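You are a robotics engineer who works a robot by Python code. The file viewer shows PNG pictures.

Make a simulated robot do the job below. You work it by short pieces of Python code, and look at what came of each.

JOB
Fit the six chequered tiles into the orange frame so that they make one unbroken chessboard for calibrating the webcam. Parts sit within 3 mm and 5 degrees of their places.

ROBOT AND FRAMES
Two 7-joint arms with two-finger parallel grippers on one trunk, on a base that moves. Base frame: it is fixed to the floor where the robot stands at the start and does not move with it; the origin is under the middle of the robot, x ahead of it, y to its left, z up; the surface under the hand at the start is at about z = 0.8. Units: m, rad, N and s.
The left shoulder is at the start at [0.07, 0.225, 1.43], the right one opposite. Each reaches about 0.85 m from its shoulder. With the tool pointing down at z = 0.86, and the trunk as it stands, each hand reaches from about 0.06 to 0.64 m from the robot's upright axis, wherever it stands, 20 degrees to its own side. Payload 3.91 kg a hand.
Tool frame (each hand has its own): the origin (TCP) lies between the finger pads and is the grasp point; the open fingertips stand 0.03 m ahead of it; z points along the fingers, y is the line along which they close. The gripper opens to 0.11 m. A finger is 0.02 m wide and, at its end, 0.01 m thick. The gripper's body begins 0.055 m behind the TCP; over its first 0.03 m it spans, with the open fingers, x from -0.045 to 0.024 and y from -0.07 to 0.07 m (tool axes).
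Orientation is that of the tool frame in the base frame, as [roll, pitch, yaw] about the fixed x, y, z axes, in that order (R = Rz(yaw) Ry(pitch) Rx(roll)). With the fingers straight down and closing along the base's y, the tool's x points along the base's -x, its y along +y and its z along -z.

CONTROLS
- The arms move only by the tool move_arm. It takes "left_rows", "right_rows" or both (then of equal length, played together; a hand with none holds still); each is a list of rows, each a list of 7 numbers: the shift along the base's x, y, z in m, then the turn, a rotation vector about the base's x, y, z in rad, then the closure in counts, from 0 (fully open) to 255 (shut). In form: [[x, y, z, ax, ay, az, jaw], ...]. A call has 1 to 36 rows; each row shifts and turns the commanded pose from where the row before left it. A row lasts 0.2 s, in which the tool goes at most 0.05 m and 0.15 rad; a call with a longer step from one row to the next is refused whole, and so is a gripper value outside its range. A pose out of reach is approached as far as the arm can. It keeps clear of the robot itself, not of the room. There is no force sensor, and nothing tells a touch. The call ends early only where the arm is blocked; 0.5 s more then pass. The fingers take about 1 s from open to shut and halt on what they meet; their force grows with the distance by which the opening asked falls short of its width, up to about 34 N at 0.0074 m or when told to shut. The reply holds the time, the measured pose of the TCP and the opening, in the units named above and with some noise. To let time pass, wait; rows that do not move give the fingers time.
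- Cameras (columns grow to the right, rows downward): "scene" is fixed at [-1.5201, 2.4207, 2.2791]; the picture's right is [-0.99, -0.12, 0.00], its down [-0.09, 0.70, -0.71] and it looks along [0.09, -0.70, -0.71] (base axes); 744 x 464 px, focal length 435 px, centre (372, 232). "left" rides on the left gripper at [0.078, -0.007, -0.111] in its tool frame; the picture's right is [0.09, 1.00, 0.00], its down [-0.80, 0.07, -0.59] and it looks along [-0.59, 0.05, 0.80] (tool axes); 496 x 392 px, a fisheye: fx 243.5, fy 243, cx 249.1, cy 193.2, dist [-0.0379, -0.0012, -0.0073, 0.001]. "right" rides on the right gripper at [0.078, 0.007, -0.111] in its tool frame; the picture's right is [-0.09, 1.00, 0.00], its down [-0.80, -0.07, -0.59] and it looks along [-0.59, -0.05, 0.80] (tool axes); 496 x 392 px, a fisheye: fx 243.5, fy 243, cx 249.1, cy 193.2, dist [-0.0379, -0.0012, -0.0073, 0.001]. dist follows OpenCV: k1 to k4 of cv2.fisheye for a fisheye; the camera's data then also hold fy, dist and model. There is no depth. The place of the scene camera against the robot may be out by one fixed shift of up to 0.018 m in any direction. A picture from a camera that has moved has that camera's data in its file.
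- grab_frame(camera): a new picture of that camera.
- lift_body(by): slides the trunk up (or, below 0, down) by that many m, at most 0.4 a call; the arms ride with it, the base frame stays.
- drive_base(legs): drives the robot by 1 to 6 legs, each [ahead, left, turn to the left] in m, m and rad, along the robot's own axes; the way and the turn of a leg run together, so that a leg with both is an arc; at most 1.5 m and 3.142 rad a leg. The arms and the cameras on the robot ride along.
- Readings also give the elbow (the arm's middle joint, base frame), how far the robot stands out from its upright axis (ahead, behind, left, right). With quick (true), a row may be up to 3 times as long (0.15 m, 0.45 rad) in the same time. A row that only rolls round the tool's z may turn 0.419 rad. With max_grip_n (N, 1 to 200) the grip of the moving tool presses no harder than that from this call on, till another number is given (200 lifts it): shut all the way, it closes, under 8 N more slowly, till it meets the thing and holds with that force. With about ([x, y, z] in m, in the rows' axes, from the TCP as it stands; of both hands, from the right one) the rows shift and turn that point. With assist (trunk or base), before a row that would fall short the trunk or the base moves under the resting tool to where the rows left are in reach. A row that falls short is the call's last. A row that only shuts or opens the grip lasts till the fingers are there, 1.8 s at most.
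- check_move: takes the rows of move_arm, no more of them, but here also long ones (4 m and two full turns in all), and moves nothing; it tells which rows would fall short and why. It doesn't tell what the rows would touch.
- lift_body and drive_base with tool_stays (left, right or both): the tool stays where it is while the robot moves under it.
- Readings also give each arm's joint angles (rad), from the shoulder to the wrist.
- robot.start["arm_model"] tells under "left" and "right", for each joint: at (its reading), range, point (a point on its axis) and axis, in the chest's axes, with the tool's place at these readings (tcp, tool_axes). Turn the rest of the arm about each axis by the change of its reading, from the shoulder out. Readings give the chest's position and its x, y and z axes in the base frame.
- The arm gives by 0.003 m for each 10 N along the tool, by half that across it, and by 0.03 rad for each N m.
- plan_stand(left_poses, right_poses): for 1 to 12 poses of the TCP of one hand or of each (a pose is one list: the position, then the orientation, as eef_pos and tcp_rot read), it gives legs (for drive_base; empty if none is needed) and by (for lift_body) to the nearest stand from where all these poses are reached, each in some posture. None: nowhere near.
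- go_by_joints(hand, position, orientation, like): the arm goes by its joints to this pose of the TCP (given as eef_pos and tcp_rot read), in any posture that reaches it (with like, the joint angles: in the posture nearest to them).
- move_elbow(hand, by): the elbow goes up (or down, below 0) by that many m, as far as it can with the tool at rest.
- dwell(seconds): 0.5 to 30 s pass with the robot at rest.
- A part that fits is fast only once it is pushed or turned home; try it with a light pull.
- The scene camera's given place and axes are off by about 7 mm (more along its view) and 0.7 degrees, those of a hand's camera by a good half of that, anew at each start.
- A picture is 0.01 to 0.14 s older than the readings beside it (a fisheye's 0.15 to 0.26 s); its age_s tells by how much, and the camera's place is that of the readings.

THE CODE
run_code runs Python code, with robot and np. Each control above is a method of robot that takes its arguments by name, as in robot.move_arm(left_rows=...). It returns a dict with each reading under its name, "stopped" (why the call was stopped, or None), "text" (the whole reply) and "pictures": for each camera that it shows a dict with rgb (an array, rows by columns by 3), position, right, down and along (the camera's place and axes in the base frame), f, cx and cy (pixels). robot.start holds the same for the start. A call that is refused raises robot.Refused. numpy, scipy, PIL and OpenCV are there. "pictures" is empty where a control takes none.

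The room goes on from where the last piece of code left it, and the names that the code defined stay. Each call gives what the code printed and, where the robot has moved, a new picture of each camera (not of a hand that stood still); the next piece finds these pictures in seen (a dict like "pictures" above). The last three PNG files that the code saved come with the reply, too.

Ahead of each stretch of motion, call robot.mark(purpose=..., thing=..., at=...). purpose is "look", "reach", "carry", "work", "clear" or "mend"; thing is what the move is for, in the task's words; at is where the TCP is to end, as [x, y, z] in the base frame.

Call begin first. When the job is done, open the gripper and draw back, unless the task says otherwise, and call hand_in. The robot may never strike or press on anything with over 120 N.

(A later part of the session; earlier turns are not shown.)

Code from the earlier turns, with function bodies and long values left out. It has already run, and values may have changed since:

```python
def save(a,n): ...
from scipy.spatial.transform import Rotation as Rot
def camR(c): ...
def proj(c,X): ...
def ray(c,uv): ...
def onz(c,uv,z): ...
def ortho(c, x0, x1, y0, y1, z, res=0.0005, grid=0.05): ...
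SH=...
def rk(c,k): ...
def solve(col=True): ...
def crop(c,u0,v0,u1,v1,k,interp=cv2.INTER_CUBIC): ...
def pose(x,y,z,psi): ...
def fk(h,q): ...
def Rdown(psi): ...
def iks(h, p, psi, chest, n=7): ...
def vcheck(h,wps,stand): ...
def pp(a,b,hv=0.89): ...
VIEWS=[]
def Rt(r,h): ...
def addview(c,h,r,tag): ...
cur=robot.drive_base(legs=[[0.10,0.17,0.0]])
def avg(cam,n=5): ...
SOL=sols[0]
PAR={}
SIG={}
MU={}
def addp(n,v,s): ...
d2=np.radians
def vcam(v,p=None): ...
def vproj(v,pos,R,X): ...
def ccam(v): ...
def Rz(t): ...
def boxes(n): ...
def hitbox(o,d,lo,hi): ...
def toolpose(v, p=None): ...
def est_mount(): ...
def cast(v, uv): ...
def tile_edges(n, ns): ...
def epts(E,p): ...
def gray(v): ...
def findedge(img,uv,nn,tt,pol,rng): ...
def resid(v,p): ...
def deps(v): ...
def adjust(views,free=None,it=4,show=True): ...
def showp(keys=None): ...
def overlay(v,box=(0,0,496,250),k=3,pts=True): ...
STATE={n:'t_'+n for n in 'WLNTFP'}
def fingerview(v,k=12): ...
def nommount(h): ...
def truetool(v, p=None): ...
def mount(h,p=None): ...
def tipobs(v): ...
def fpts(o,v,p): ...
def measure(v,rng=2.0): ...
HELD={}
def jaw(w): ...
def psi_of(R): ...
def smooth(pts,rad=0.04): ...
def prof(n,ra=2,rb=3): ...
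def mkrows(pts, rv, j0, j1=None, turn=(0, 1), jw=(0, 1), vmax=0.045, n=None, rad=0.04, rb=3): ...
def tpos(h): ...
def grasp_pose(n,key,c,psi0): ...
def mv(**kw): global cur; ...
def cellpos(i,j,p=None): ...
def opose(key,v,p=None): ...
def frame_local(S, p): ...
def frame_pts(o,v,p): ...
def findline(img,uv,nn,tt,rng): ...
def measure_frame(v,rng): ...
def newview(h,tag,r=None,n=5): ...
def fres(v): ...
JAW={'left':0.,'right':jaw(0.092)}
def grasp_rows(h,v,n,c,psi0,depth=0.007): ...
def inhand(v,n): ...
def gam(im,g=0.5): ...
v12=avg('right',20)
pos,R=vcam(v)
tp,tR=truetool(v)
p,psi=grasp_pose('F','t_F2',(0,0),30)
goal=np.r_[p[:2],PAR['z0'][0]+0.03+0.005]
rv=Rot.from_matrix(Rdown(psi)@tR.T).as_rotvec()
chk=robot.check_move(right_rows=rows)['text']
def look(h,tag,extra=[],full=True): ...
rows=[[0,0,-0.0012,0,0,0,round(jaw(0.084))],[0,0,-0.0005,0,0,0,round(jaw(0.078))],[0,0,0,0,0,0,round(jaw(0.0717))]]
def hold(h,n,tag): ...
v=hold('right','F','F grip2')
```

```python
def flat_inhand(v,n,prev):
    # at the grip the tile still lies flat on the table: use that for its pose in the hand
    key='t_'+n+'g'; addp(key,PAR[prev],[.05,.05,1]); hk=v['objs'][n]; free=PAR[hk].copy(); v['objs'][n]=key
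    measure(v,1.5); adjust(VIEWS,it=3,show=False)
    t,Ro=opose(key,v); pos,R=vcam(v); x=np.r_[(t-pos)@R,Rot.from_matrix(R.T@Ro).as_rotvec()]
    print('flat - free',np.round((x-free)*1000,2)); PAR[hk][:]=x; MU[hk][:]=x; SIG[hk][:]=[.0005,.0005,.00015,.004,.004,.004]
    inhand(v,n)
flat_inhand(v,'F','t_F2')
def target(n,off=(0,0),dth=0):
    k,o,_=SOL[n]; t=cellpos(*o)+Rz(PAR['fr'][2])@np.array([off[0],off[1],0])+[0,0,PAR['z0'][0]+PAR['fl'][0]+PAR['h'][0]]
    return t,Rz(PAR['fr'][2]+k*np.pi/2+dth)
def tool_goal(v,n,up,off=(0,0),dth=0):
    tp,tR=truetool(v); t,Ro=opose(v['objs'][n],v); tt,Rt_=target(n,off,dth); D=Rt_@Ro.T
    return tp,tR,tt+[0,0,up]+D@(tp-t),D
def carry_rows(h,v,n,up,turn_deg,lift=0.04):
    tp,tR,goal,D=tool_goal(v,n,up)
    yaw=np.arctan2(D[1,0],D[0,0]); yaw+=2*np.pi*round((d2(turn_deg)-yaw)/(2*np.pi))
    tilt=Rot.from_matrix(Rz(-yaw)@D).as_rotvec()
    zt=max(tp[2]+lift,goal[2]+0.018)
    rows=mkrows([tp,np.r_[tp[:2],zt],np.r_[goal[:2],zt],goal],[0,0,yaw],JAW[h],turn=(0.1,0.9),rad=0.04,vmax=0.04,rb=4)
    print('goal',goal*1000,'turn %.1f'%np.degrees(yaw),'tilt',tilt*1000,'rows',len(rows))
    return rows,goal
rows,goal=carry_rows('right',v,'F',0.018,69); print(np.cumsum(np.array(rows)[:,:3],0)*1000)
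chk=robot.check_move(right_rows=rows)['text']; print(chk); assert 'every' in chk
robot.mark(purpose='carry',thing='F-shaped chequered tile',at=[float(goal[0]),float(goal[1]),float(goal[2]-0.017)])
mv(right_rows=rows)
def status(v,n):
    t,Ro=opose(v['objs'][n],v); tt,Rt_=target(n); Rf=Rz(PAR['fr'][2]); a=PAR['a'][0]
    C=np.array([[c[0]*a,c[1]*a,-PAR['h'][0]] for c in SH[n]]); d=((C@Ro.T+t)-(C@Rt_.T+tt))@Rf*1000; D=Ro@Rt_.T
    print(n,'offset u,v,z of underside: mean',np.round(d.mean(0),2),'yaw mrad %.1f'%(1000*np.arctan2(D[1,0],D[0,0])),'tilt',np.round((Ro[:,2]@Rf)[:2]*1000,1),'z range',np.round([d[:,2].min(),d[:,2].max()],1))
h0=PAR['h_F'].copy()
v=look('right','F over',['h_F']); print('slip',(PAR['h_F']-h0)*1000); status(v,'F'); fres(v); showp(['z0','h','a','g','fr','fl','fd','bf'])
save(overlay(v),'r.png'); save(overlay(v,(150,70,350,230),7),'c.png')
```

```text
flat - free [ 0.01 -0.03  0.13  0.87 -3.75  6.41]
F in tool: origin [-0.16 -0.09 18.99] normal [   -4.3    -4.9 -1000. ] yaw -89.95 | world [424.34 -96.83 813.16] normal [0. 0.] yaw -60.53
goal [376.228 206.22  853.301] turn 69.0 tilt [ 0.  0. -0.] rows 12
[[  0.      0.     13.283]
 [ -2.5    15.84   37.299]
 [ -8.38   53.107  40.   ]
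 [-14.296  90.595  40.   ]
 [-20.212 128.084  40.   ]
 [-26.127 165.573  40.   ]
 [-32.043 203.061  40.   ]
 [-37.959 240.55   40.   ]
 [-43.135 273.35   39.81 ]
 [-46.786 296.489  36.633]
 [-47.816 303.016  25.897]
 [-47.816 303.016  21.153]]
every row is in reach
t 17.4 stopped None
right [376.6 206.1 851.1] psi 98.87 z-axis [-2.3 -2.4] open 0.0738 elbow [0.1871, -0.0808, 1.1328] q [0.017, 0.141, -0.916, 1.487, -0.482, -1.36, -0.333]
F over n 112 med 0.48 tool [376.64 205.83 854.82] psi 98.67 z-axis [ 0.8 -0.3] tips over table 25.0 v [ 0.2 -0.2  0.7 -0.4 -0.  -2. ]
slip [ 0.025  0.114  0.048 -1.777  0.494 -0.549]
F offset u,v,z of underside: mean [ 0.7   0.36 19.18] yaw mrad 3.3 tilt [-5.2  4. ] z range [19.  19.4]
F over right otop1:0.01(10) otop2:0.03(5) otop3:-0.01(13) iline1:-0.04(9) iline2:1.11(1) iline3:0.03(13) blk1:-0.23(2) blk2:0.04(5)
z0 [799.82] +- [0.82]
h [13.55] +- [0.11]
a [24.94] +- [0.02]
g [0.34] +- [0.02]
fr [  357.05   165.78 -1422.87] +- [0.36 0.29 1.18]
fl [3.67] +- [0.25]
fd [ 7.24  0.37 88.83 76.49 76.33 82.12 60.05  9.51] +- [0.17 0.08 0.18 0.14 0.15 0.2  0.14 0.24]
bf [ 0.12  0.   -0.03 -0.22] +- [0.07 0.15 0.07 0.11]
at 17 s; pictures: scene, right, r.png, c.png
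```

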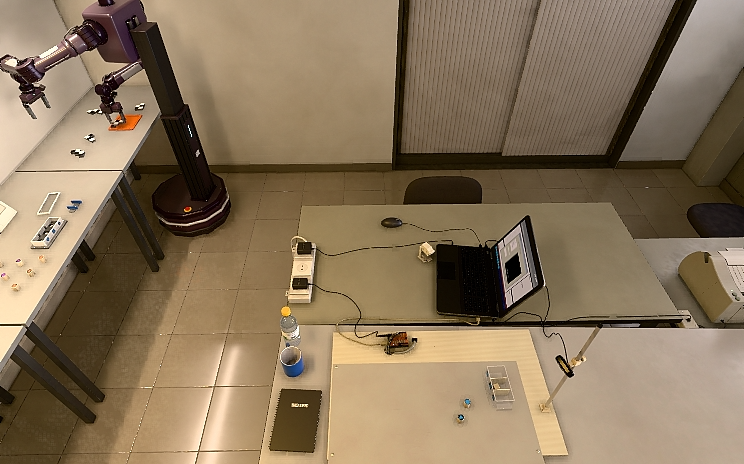

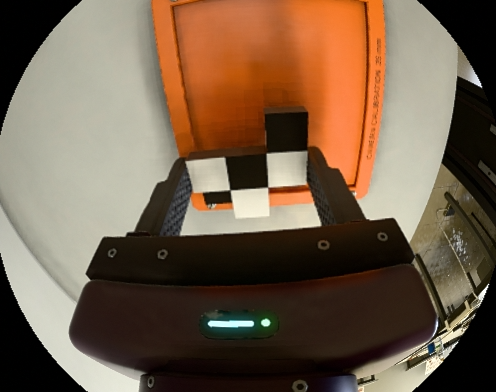

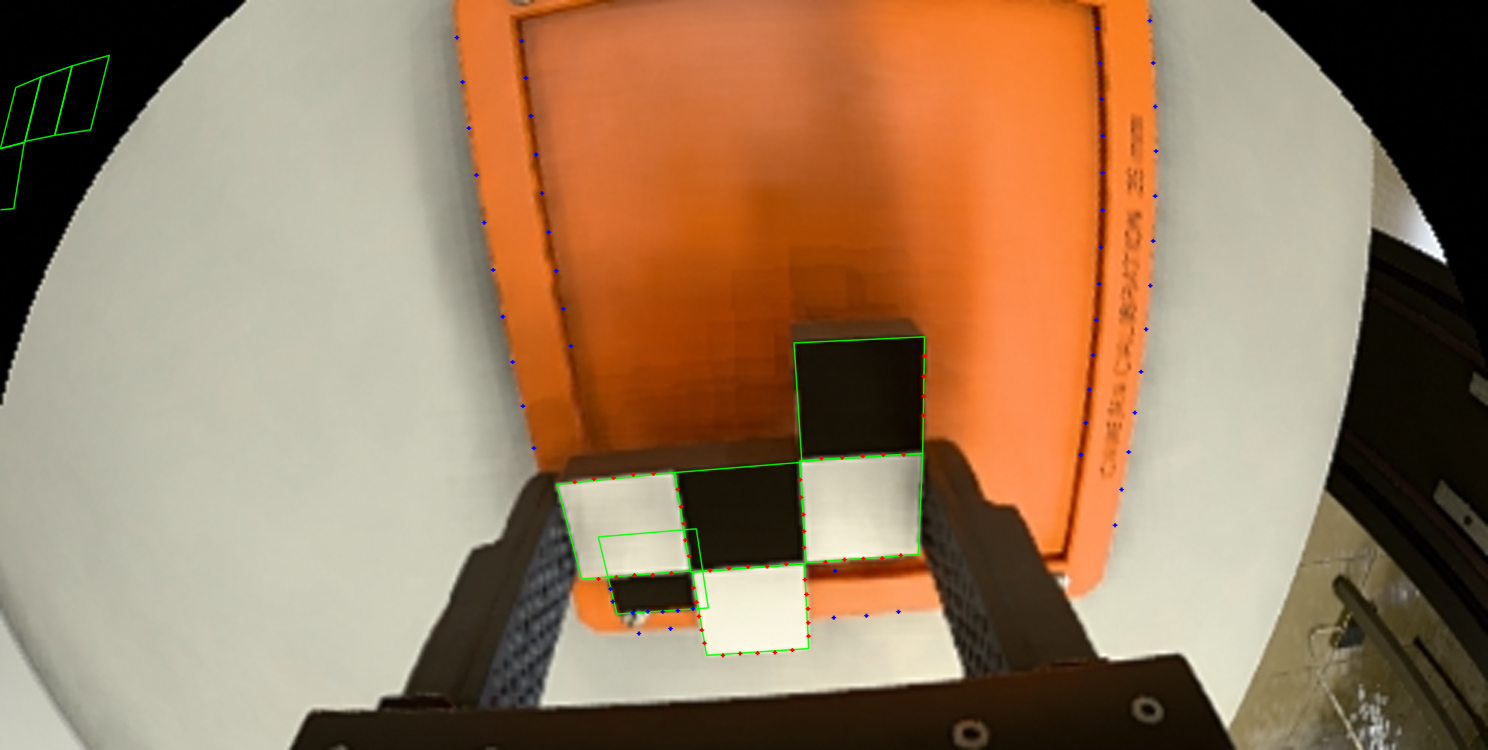

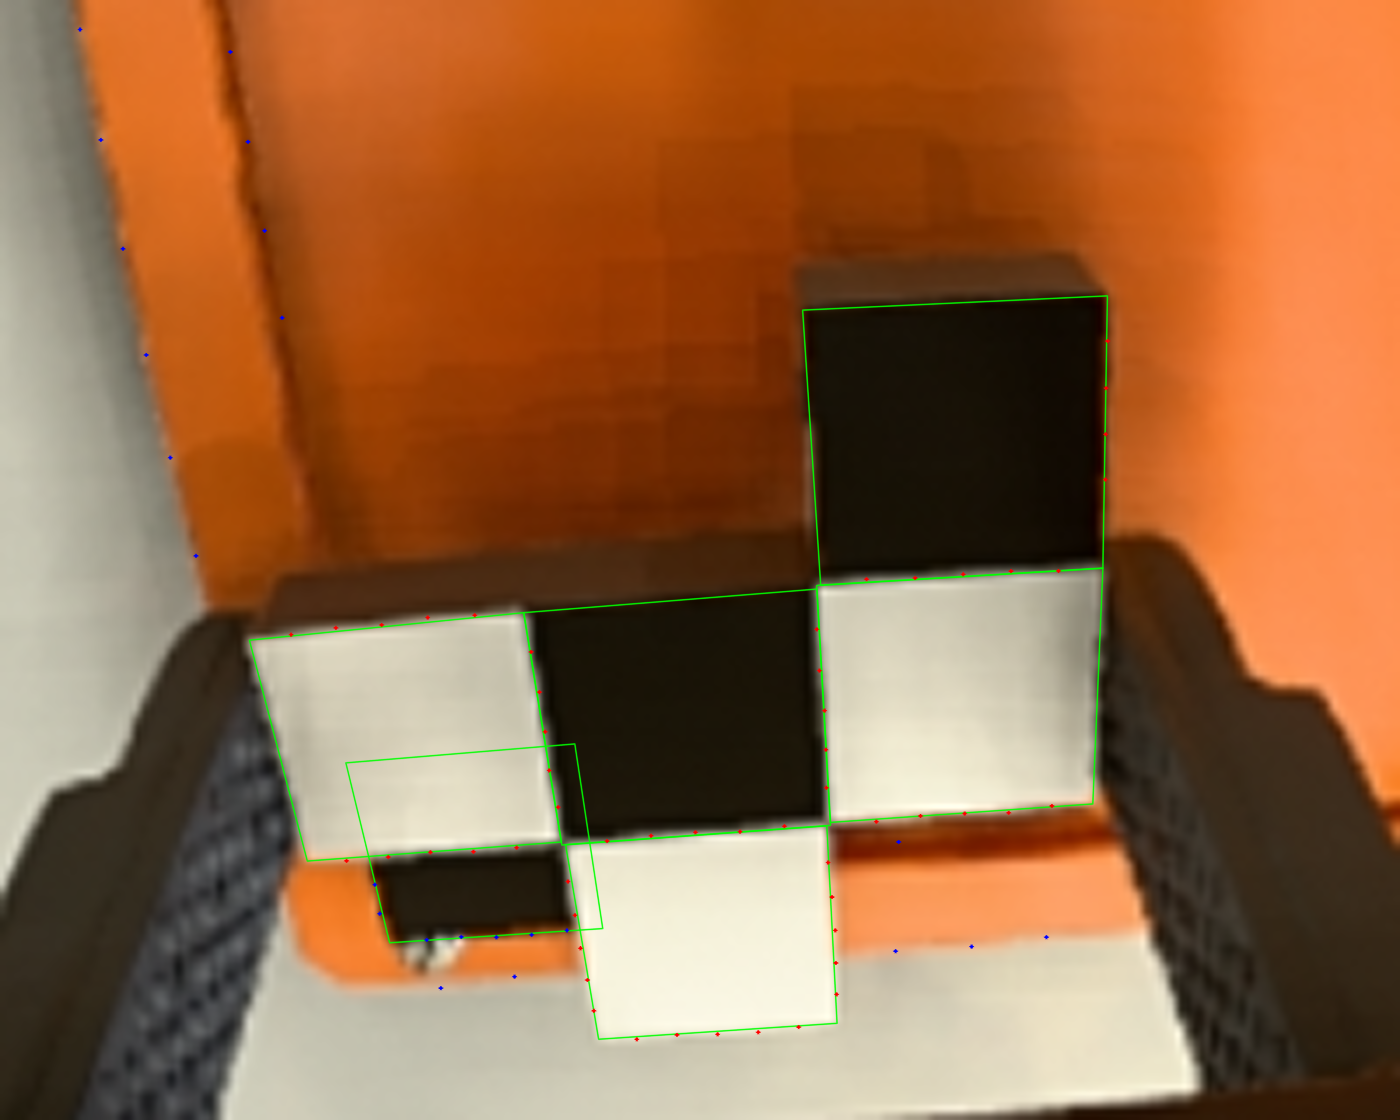

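```python
MU['a'][:]=0.025; SIG['a'][:]=0.000005
for w in VIEWS: measure(w,1.5)
adjust(VIEWS); status(v,'F'); showp(['z0','h','a','g','fr','fl','fd','bf','fg','m_right'])
def lower_rows(h,v,n,up,off=(0,0),dth=0,vmax=0.006,tilt=0.0,first=0.25):
    tp,tR,goal,D=tool_goal(v,n,up,off,dth); rv=Rot.from_matrix(D).as_rotvec(); rv[:2]*=tilt
    # shift so that the middle of the tile's underside lands on its place with the turn actually made
    t,Ro=opose(v['objs'][n],v); tt,Rt_=target(n,off,dth); cm=np.r_[np.mean(list(SH[n]),0)*PAR['a'][0],-PAR['h'][0]]
    goal=Rt_@cm+tt+[0,0,up]-Rot.from_rotvec(rv).apply(Ro@cm+t-tp); d=goal-tp
    N=max(2,int(np.ceil(abs(d[2])/vmax))+1); wz=np.diff(prof(N,2,2)); wl=np.zeros(N); wl[0]=1
    rows=[[float(d[0]*wl[i]),float(d[1]*wl[i]),float(d[2]*wz[i]),*map(float,rv*wl[i]),JAW[h]] for i in range(N)]
    print('shift',np.round(d*1000,2),'rv',np.round(rv*1000,1),'dz rows',np.round(d[2]*wz*1000,1))
    return rows,goal
rows,goal=lower_rows('right',v,'F',0.0055,off=(0.0003,-0.0003),tilt=0.5)
mv(right_rows=rows)
v=look('right','F low',['h_F']); print('slip',(PAR['h_F']-h0)*1000); status(v,'F'); fres(v); showp(['z0','h','g','fr','fl','fd','bf'])
save(overlay(v),'r.png'); save(crop(v,150,70,350,230,7),'c.png')
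```

```text
r start n=257 med=0.42 | l start n=272 med=0.42 | r stand n=323 med=0.40 | l stand n=83 med=0.39 | r F hover n=248 med=0.41 | r F grip n=202 med=0.36 | r F around n=156 med=0.53 | r F grip2 n=152 med=0.49 | r F over n=112 med=0.47
F offset u,v,z of underside: mean [ 0.81  0.35 19.37] yaw mrad 3.5 tilt [-5.4  4.6] z range [19.2 19.6]
z0 [799.62] +- [0.81]
h [13.56] +- [0.11]
a [25.] +- [0.]
g [0.36] +- [0.02]
fr [  356.97   165.89 -1422.8 ] +- [0.36 0.29 1.18]
fl [3.63] +- [0.25]
fd [ 7.31  0.3  88.91 76.58 76.4  82.19 60.13  9.56] +- [0.17 0.08 0.17 0.13 0.14 0.2  0.13 0.24]
bf [ 0.12  0.   -0.02 -0.22] +- [0.07 0.15 0.07 0.11]
fg [ 9.47 30.01  0.55] +- [0.11 0.49 0.25]
m_right [ 0.79 -0.52  0.89 -0.44  2.08  4.4 ] +- [0.19 0.35 0.79 0.7  0.85 0.87]
shift [ -0.78   0.29 -13.86] rv [ 3.  -1.9 -3.5] dz rows [-2.2 -5.4 -4.7 -1.6]
t 18.7 stopped None
right [374.5 207.8 838.8] psi 98.58 z-axis [2.3 2.4] open 0.0738 elbow [0.1934, -0.0847, 1.1322] q [0.037, 0.148, -0.949, 1.443, -0.454, -1.311, -0.325]
F low n 116 med 0.44 tool [375.65 206.47 839.62] psi 98.54 z-axis [3.4 3.5] tips over table 9.9 v [-0.2 -0.6  0.7 -1.1 -0.3  1.2]
slip [ 0.019  0.101  0.212 -2.124  1.771 -3.929]
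F offset u,v,z of underside: mean [ 0.26 -0.45  4.51] yaw mrad 1.7 tilt [-4.2  1. ] z range [4.4 4.6]
F low right otop1:0.06(9) otop2:0.09(6) otop3:0.00(13) iline1:0.05(10) iline3:0.02(13) itop2:-0.44(4) ibot2:0.16(4) blk1:-0.23(3) blk2:-0.02(5)
z0 [799.76] +- [0.77]
h [13.61] +- [0.11]
g [0.35] +- [0.02]
fr [  356.95   165.96 -1423.58] +- [0.31 0.27 1.12]
fl [3.36] +- [0.18]
fd [ 7.43  0.3  88.64 76.4  76.25 82.18 60.1   9.61] +- [0.16 0.06 0.14 0.11 0.12 0.2  0.13 0.23]
bf [ 0.18 -0.07  0.03 -0.03] +- [0.06 0.13 0.06 0.08]
at 19 s; pictures: scene, right, r.png, c.png
```

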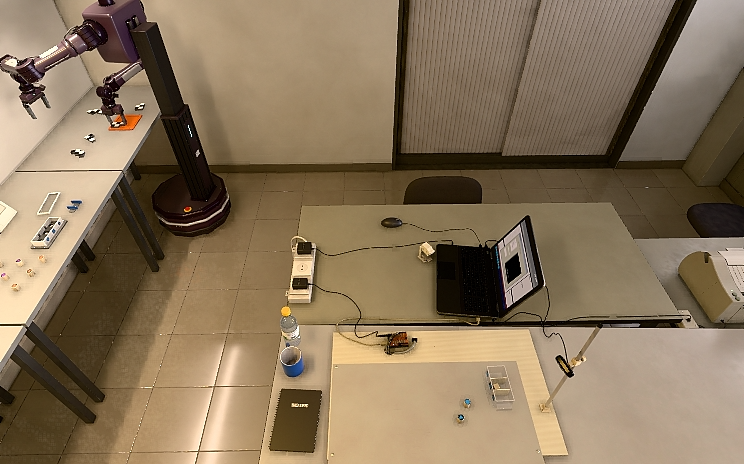

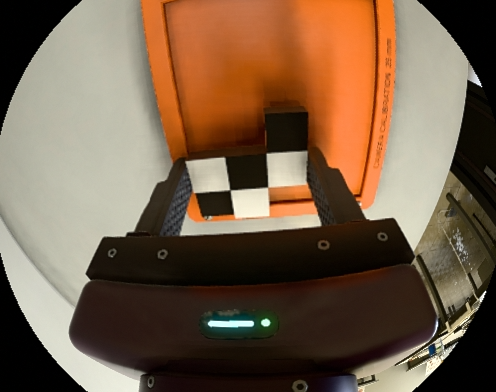

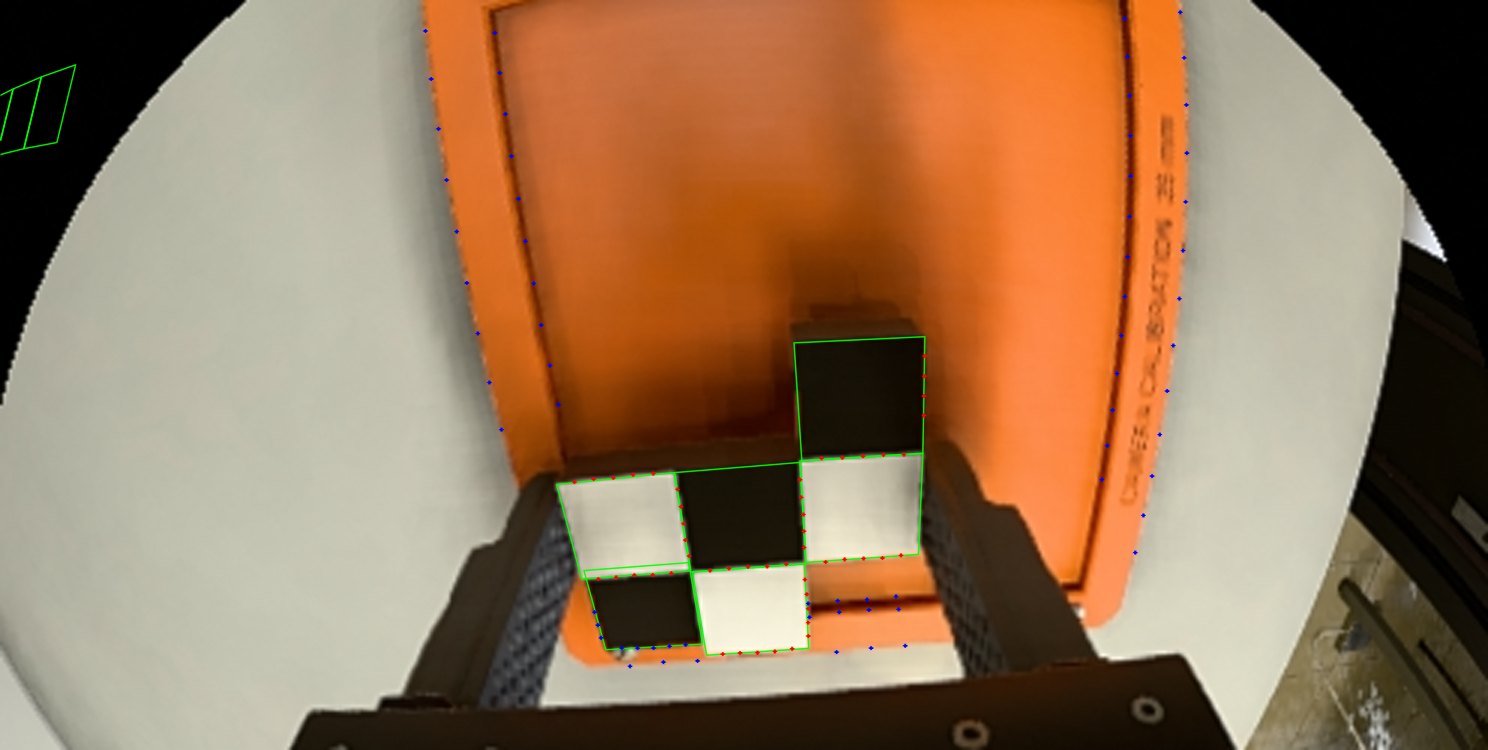

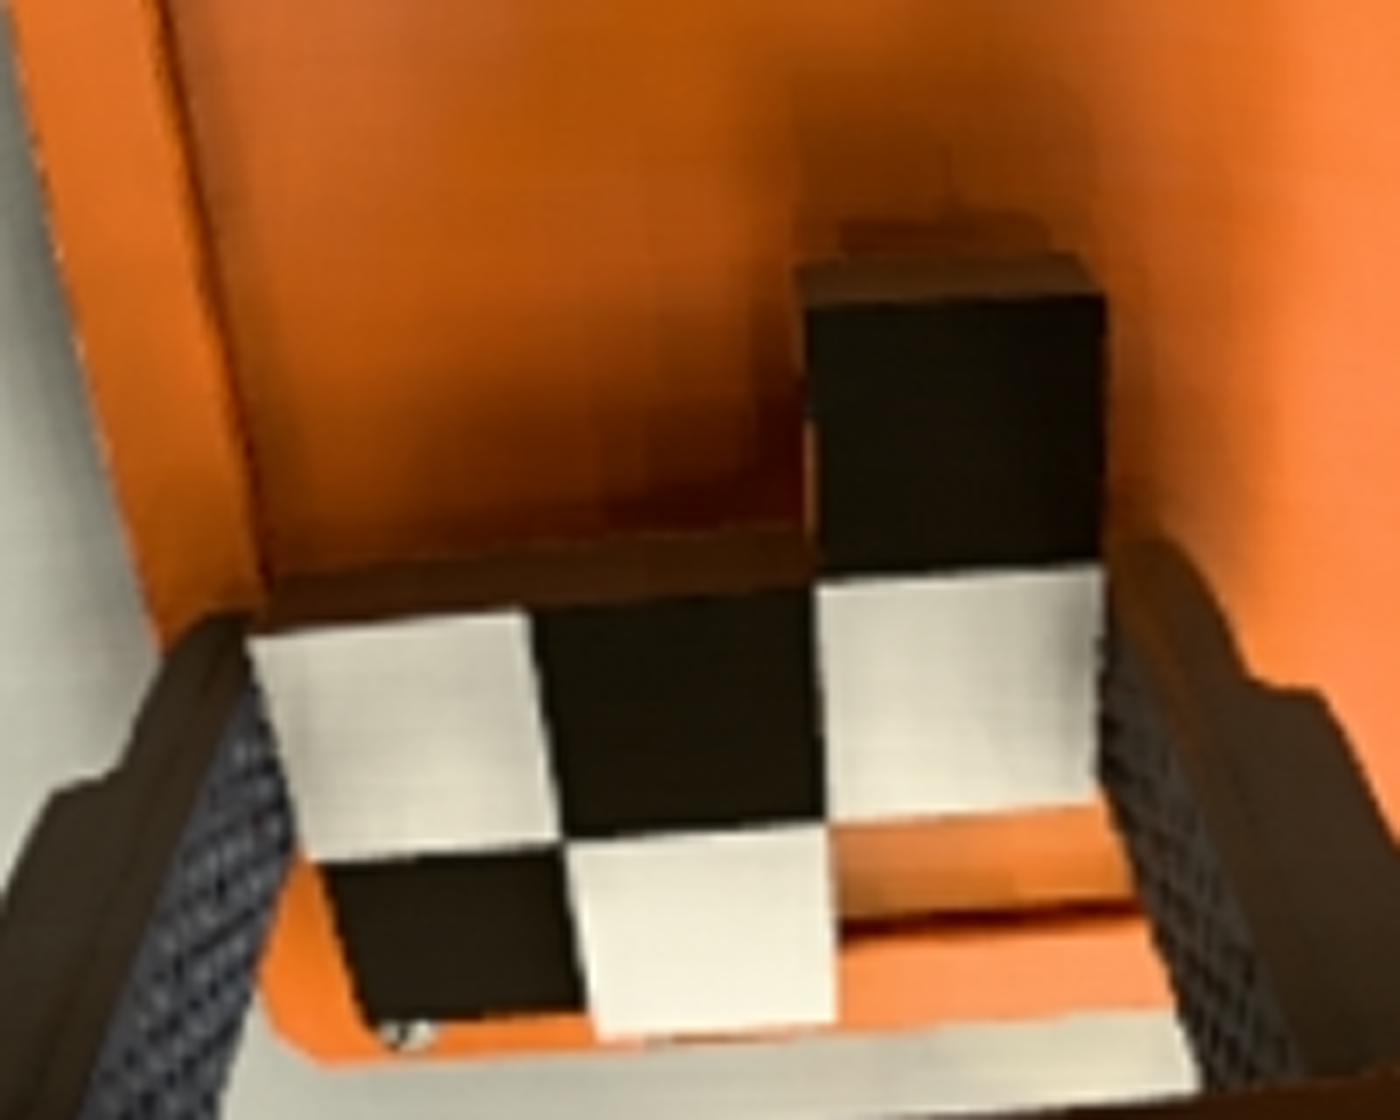

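```python
rows,goal=lower_rows('right',v,'F',0.0025,off=(0.0001,-0.0001))
robot.mark(purpose='carry',thing='F-shaped chequered tile',at=[float(x) for x in goal])
JAW['right']=round(jaw(0.084))
mv(right_rows=rows+[[0,0,0,0,0,0,JAW['right']]])
def placed(h,n):
    k,o,_=SOL[n]; t,R_=target(n); key='f_'+n; addp(key,[t[0],t[1],PAR['fr'][2]+k*np.pi/2],[.01,.01,.2]); STATE[n]=key; HELD.pop(h,None)
def freefit(v,n):
    # let the tile's height and tilt go free, to see whether it lies flat on the floor of the frame
    key=v['objs'][n]; t,Ro=opose(key,v); addp('x_tmp',np.r_[t,Rot.from_matrix(Ro).as_rotvec()],[.01,.01,.01,.2,.2,.2])
    w=dict(v); w['objs']=dict(v['objs']); w['objs'][n]='x_tmp'; w['obs']=[dict(o,key='x_tmp') if o['key']==key else o for o in v['obs']]
    adjust([w],free=['x_tmp'],show=False); print('free:',end=' '); status(w,n)
placed('right','F')
v=look('right','F set',['f_F'],full=False); status(v,'F'); freefit(v,'F'); fres(v)
save(overlay(v),'r.png'); save(crop(v,150,70,350,230,7),'c.png')
```

```text
shift [ 0.33  0.2  -2.01] rv [ 0.  -0.  -1.7] dz rows [-1.2 -0.8]
t 19.8 stopped None
right [373.5 207.3 838.4] psi 98.52 z-axis [8.2 3.3] open 0.0829 elbow [0.1954, -0.0844, 1.1347] q [0.042, 0.15, -0.962, 1.442, -0.447, -1.307, -0.323]
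F set n 115 med 0.54 tool [374.76 207.28 839.02] psi 98.61 z-axis [ 7.6 -0.8] tips over table 9.3 v [ 0.2 -0.7 -1.  -4.6  1.   0.6]
F offset u,v,z of underside: mean [-1.89 -1.23  0.  ] yaw mrad 9.2 tilt [0. 0.] z range [0. 0.]
free: F offset u,v,z of underside: mean [-0.37 -1.02  2.41] yaw mrad 5.7 tilt [ -9.1 -12.3] z range [2.2 2.8]
F set right otop1:0.15(9) otop2:-0.03(10) otop3:0.03(12) iline1:0.03(9) iline3:0.08(13) itop2:-0.07(4) ibot2:0.04(4) blk1:-0.07(5) blk2:0.03(5)
at 20 s; pictures: scene, right, r.png, c.png
```

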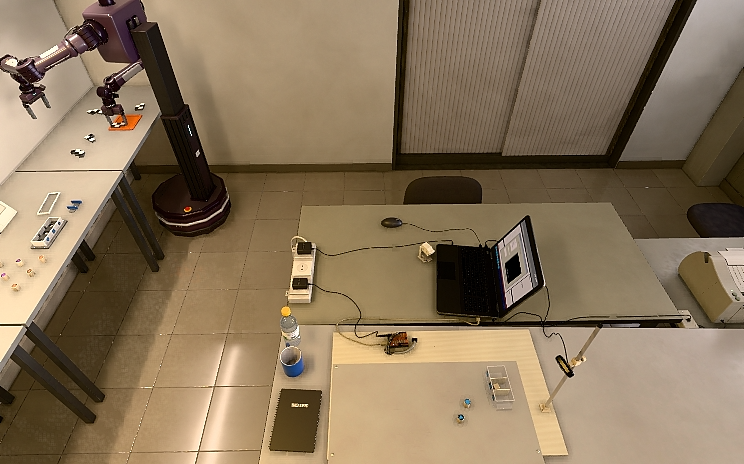

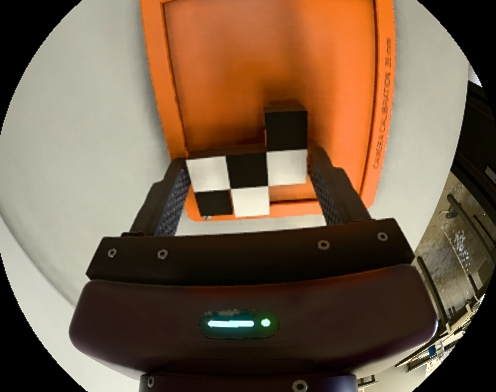

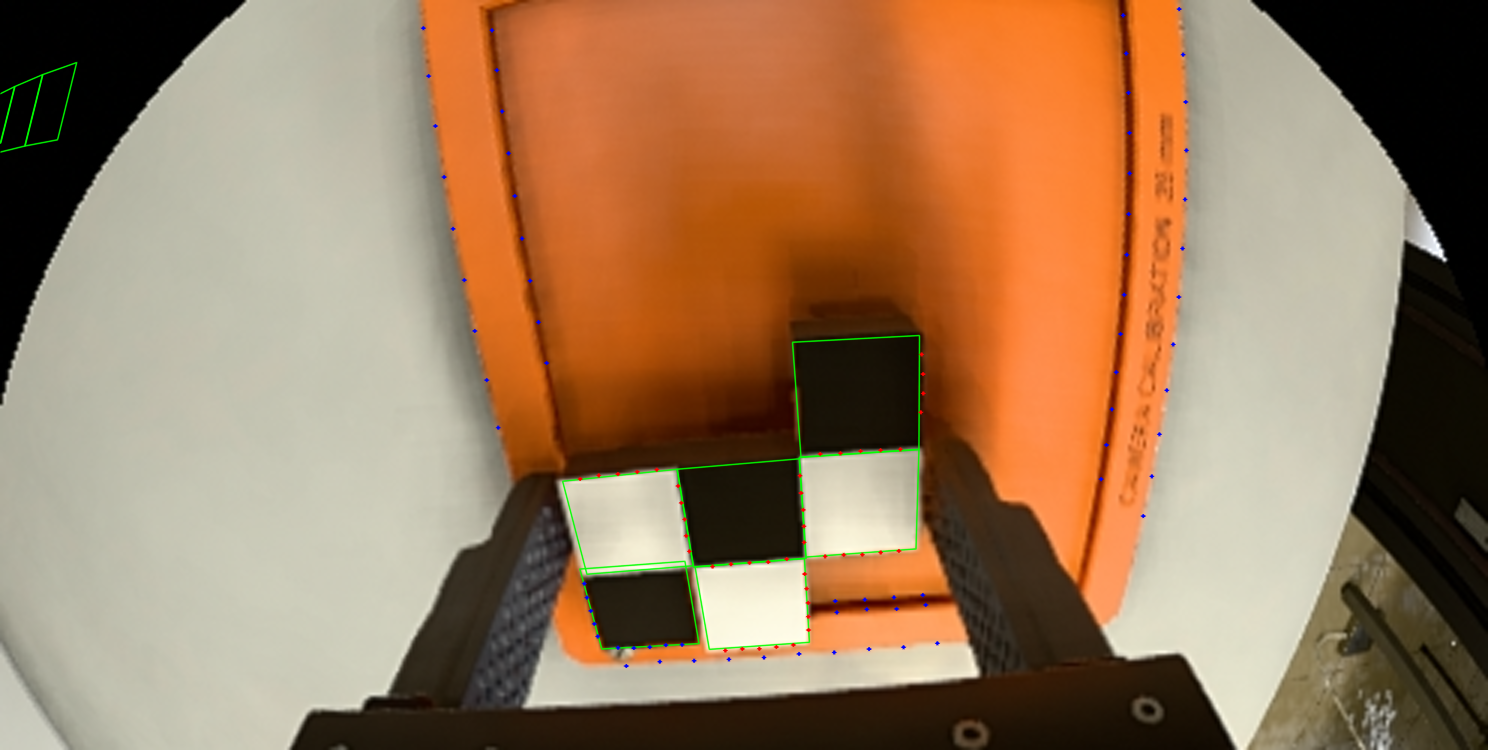

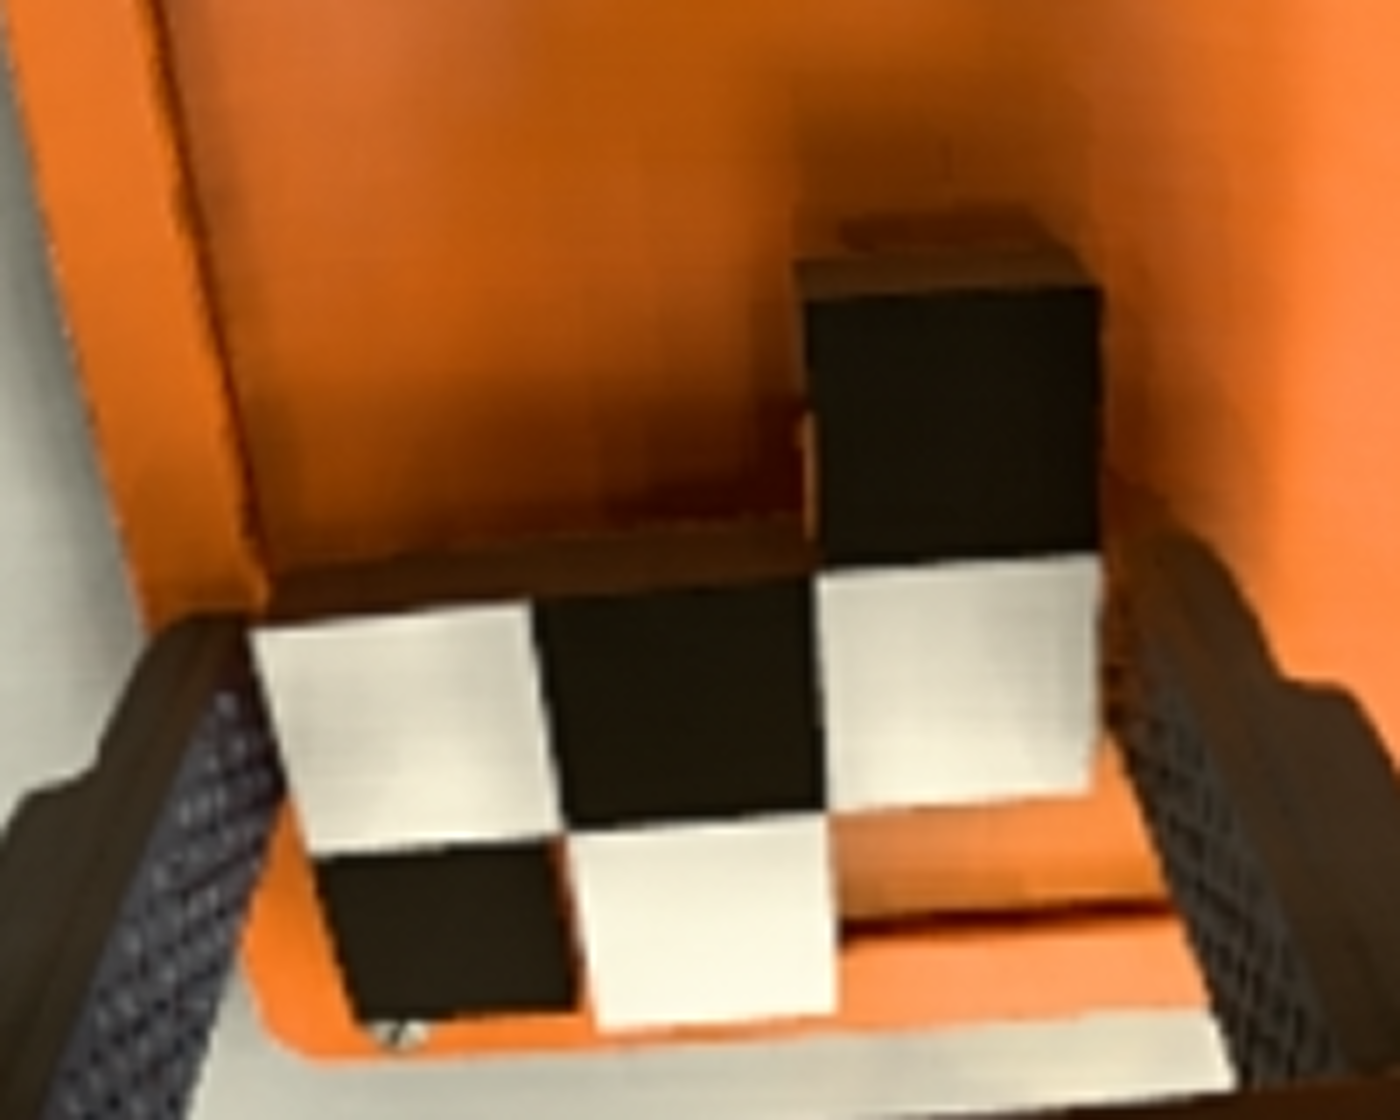

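```python
import time
old=v
for i in range(3):
    g=robot.grab_frame(camera='right'); c=g['pictures']['right']; print(g['text'],c['age_s'],c['position']*1000,np.abs(c['rgb'].astype(float)-old['rgb']).mean()); time.sleep(0.5)
v=look('right','F set2',['f_F'],full=False); status(v,'F'); freefit(v,'F'); fres(v)
save(gam(crop(v,165,90,335,230,8),0.7),'c.png')
```

```text
taken 0.23 [378.7 129.4 950.8] 0.7286574912222954
taken 0.23 [378.7 129.4 950.8] 1.1538687047399605
taken 0.23 [378.7 129.4 950.8] 2.3477633997147245
F set2 n 115 med 0.57 tool [374.76 207.29 839.02] psi 98.61 z-axis [ 7.7 -0.9] tips over table 9.3 v [ 0.2 -0.7 -1.  -4.7  1.   0.6]
F offset u,v,z of underside: mean [-1.89 -1.23  0.  ] yaw mrad 9.1 tilt [0. 0.] z range [0. 0.]
free: F offset u,v,z of underside: mean [-0.37 -1.01  2.43] yaw mrad 5.5 tilt [ -9.2 -12.5] z range [2.2 2.8]
F set2 right otop1:0.14(9) otop2:-0.04(10) otop3:0.02(12) iline1:0.02(9) iline3:0.09(13) itop2:-0.07(4) ibot2:0.05(4) blk1:-0.07(5) blk2:0.03(5)
at 20 s; pictures: c.png
```

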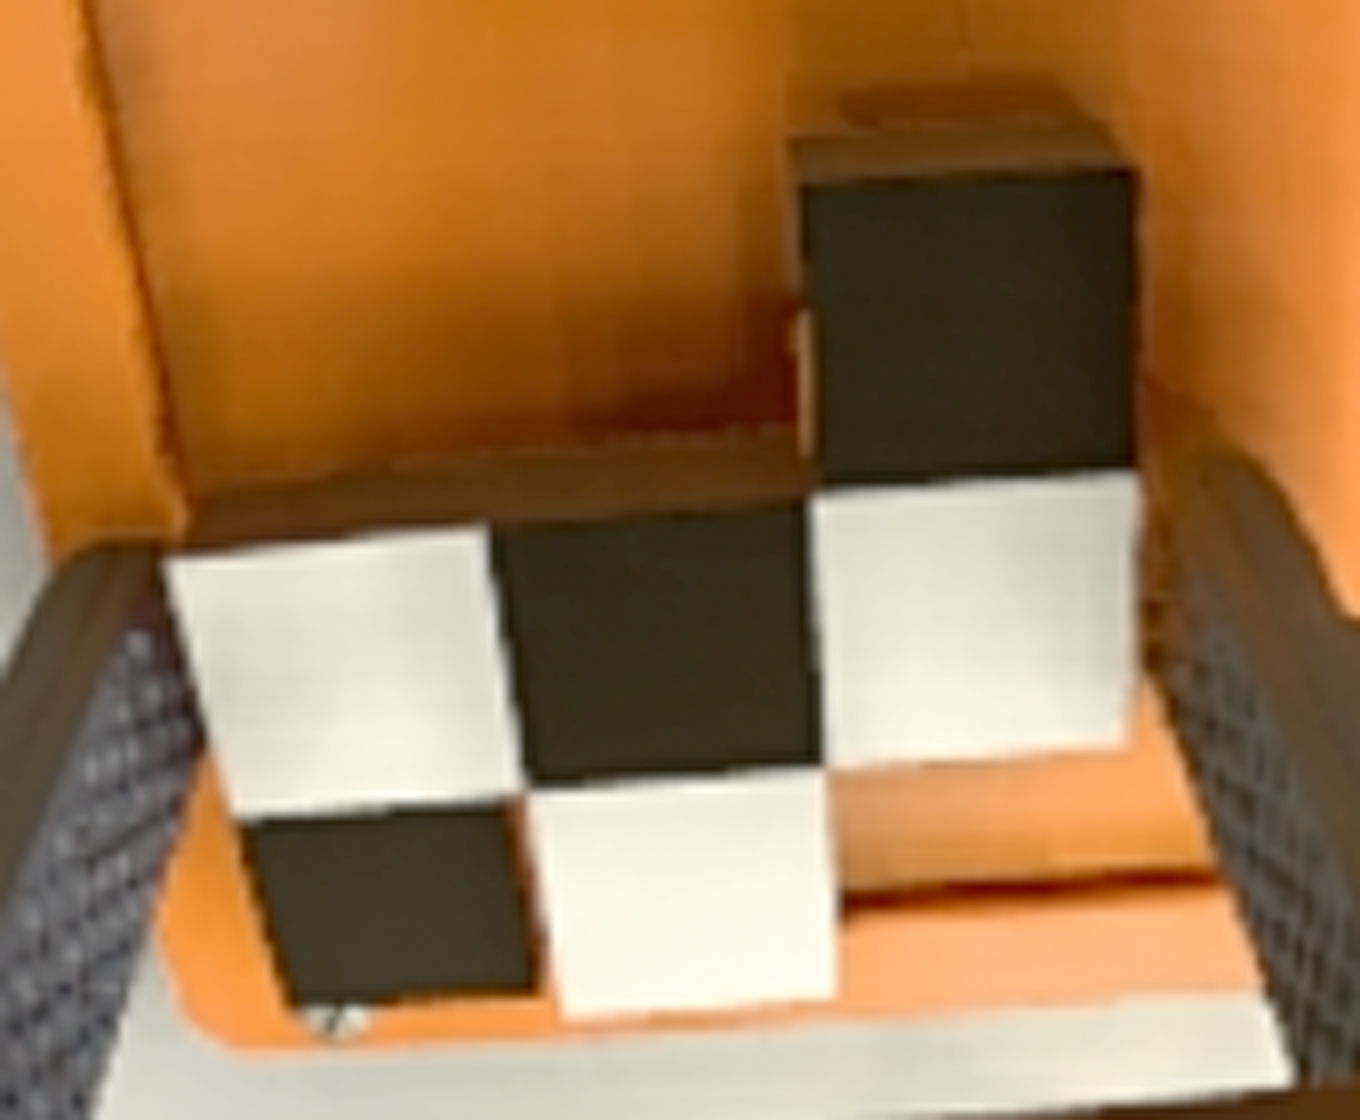

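```python
cur=robot.dwell(seconds=0.5); print(cur['time'],cur['right_eef_pos'],cur['right_opening'])
del VIEWS[-2:]
v=look('right','F set',['f_F'],full=False); status(v,'F'); freefit(v,'F'); fres(v)
save(overlay(v),'r.png'); save(gam(crop(v,165,90,335,230,8),0.7),'c.png')
```

```text
20.3 [0.3735, 0.2073, 0.8384] 0.0829
F set n 118 med 0.49 tool [374.36 207.06 839.19] psi 98.62 z-axis [7.8 1.6] tips over table 9.4 v [-0.3 -1.2 -1.  -2.4  0.1  0.7]
F offset u,v,z of underside: mean [-0.36 -1.19  0.  ] yaw mrad 3.7 tilt [0. 0.] z range [0. 0.]
free: F offset u,v,z of underside: mean [-0.18 -1.18  0.27] yaw mrad 3.8 tilt [-2.  -1.1] z range [0.2 0.3]
F set right otop1:0.09(9) otop2:0.09(10) otop3:-0.00(12) iline1:-0.01(11) iline3:0.04(13) itop2:-0.11(4) ibot2:0.04(4) blk1:-0.10(5) blk2:-0.05(5)
at 20 s; pictures: scene, r.png, c.png
```

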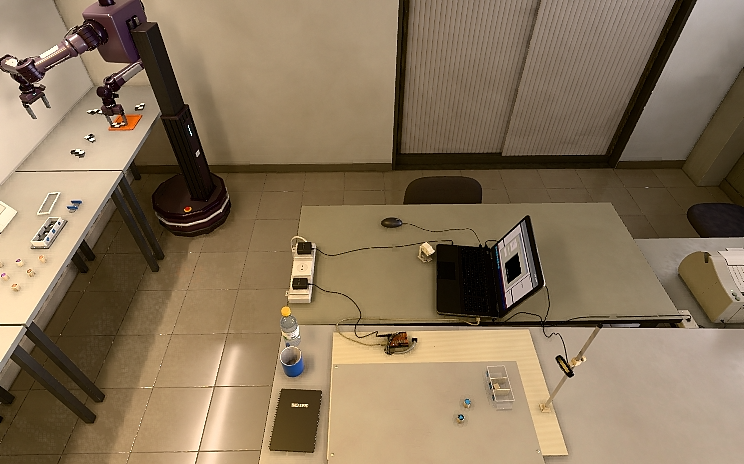

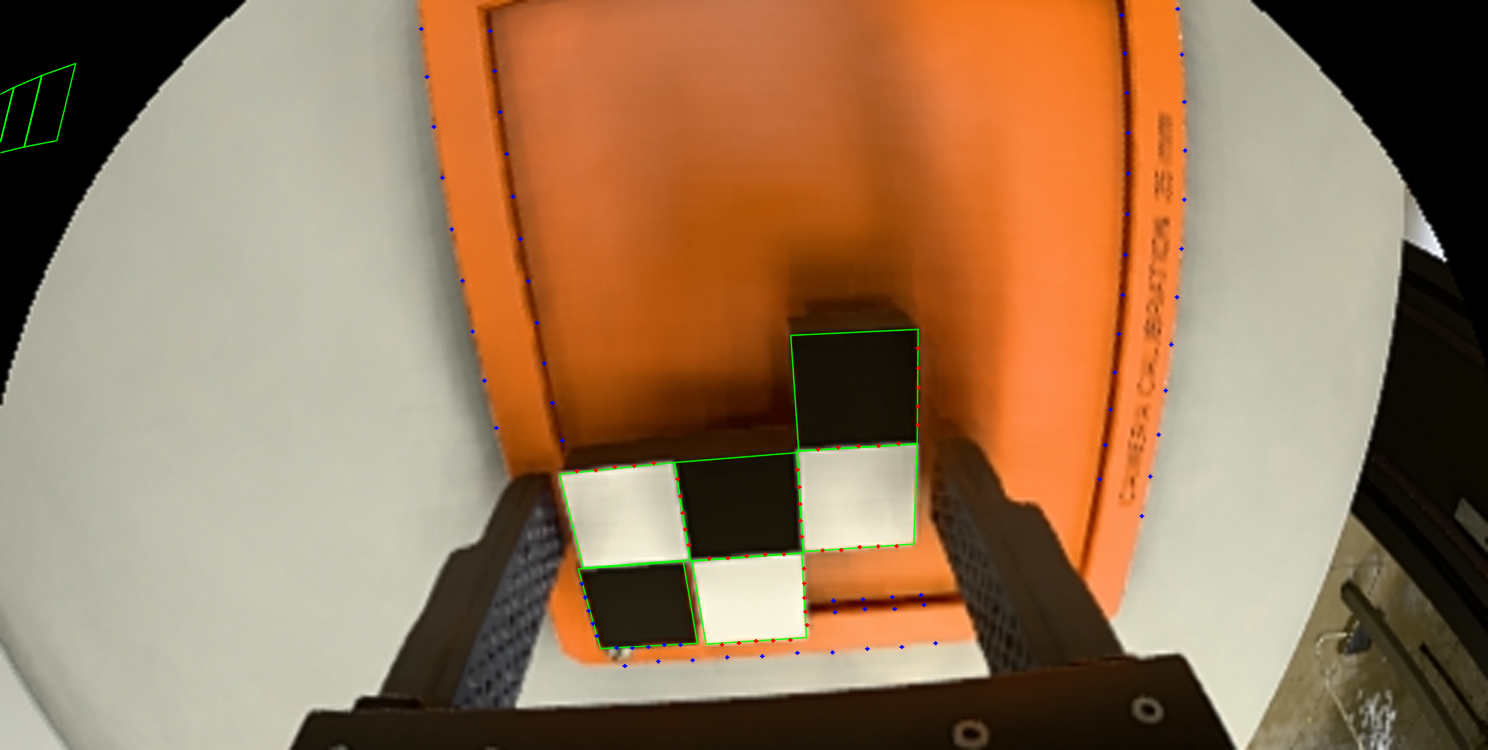

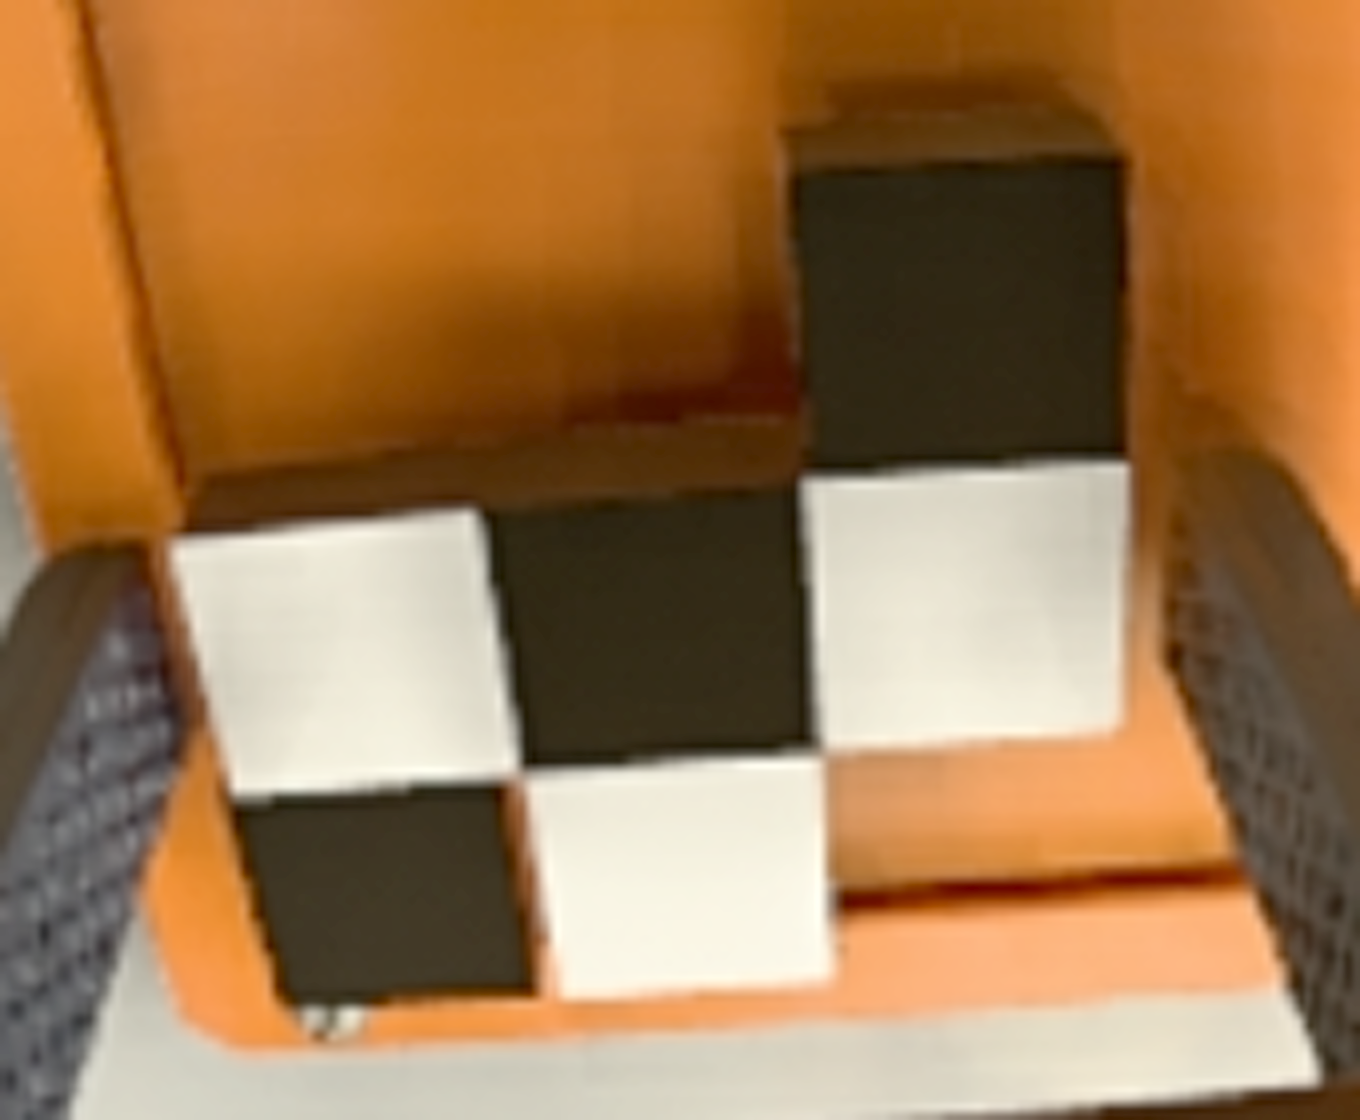

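```python
inhand(v,'F')
vdir=Rz(PAR['fr'][2])[:,1]; udir=Rz(PAR['fr'][2])[:,0]
Z=lambda h,n=1:[[0,0,0,0,0,0,JAW[h]]]*n
def row(h,d,rv=(0,0,0)): return [*map(float,d),*map(float,rv),JAW[h]]
d=vdir*0.0057
rows=[row('right',d*0.1+[0,0,0.0025]),row('right',d*0.55),row('right',d*0.35)]+Z('right',1)
robot.mark(purpose='work',thing='F-shaped chequered tile',at=[float(x) for x in (goal+d+[0,0,0.0025])])
mv(right_rows=rows)
def moved(n):
    old=STATE[n]; key=old+'_'; addp(key,PAR[old],[.01,.01,.2]); STATE[n]=key; return key
k=moved('F'); v=look('right','F nudged',[k]); status(v,'F'); freefit(v,'F'); inhand(v,'F'); fres(v); showp(['z0','h','g','fr','fl','fd','bf'])
save(overlay(v),'r.png'); save(gam(crop(v,165,90,335,230,8),0.7),'c.png')
```

```text
F in tool: origin [ 0.23 -0.38 22.48] normal [   -0.4    -8.  -1000. ] yaw -90.03 | world [374.95 206.92 816.72] normal [0. 0.] yaw 8.64
t 21.4 stopped None
right [380.8 207.7 838.3] psi 98.47 z-axis [1.1 3.2] open 0.084 elbow [0.1923, -0.0812, 1.1298] q [0.045, 0.136, -0.939, 1.429, -0.461, -1.312, -0.332]
F nudged n 127 med 0.46 tool [381.12 207.44 840.23] psi 98.55 z-axis [2.2 3. ] tips over table 10.1 v [-0.1 -0.9  0.1 -1.1  0.8  0.3]
F offset u,v,z of underside: mean [-0.07  0.25  0.  ] yaw mrad 2.0 tilt [0. 0.] z range [0. 0.]
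free: F offset u,v,z of underside: mean [0.17 0.27 0.28] yaw mrad 2.8 tilt [-6.2 -0.8] z range [0.1 0.4]
F in tool: origin [-0.19  4.77 22.85] normal [   -2.6    -2.6 -1000. ] yaw -89.96 | world [376.42 206.98 817.37] normal [0. 0.] yaw 8.52
F nudged right otop1:0.02(10) otop2:0.02(9) otop3:-0.01(13) iline1:-0.00(10) iline3:0.03(8) itop2:-0.18(4) itop3:0.10(5) ibot2:0.04(4) ibot3:-0.11(5) blk1:-0.03(5) blk2:-0.10(5)
z0 [800.18] +- [0.73]
h [13.64] +- [0.1]
g [0.34] +- [0.02]
fr [  356.93   166.12 -1424.2 ] +- [0.25 0.25 1.05]
fl [3.55] +- [0.13]
fd [ 7.55  0.2  88.52 76.23 76.12 82.14 60.08  9.69] +- [0.14 0.05 0.11 0.09 0.1  0.19 0.13 0.23]
bf [ 0.22 -0.07 -0.02  0.05] +- [0.06 0.1  0.05 0.06]
at 21 s; pictures: scene, right, r.png, c.png
```

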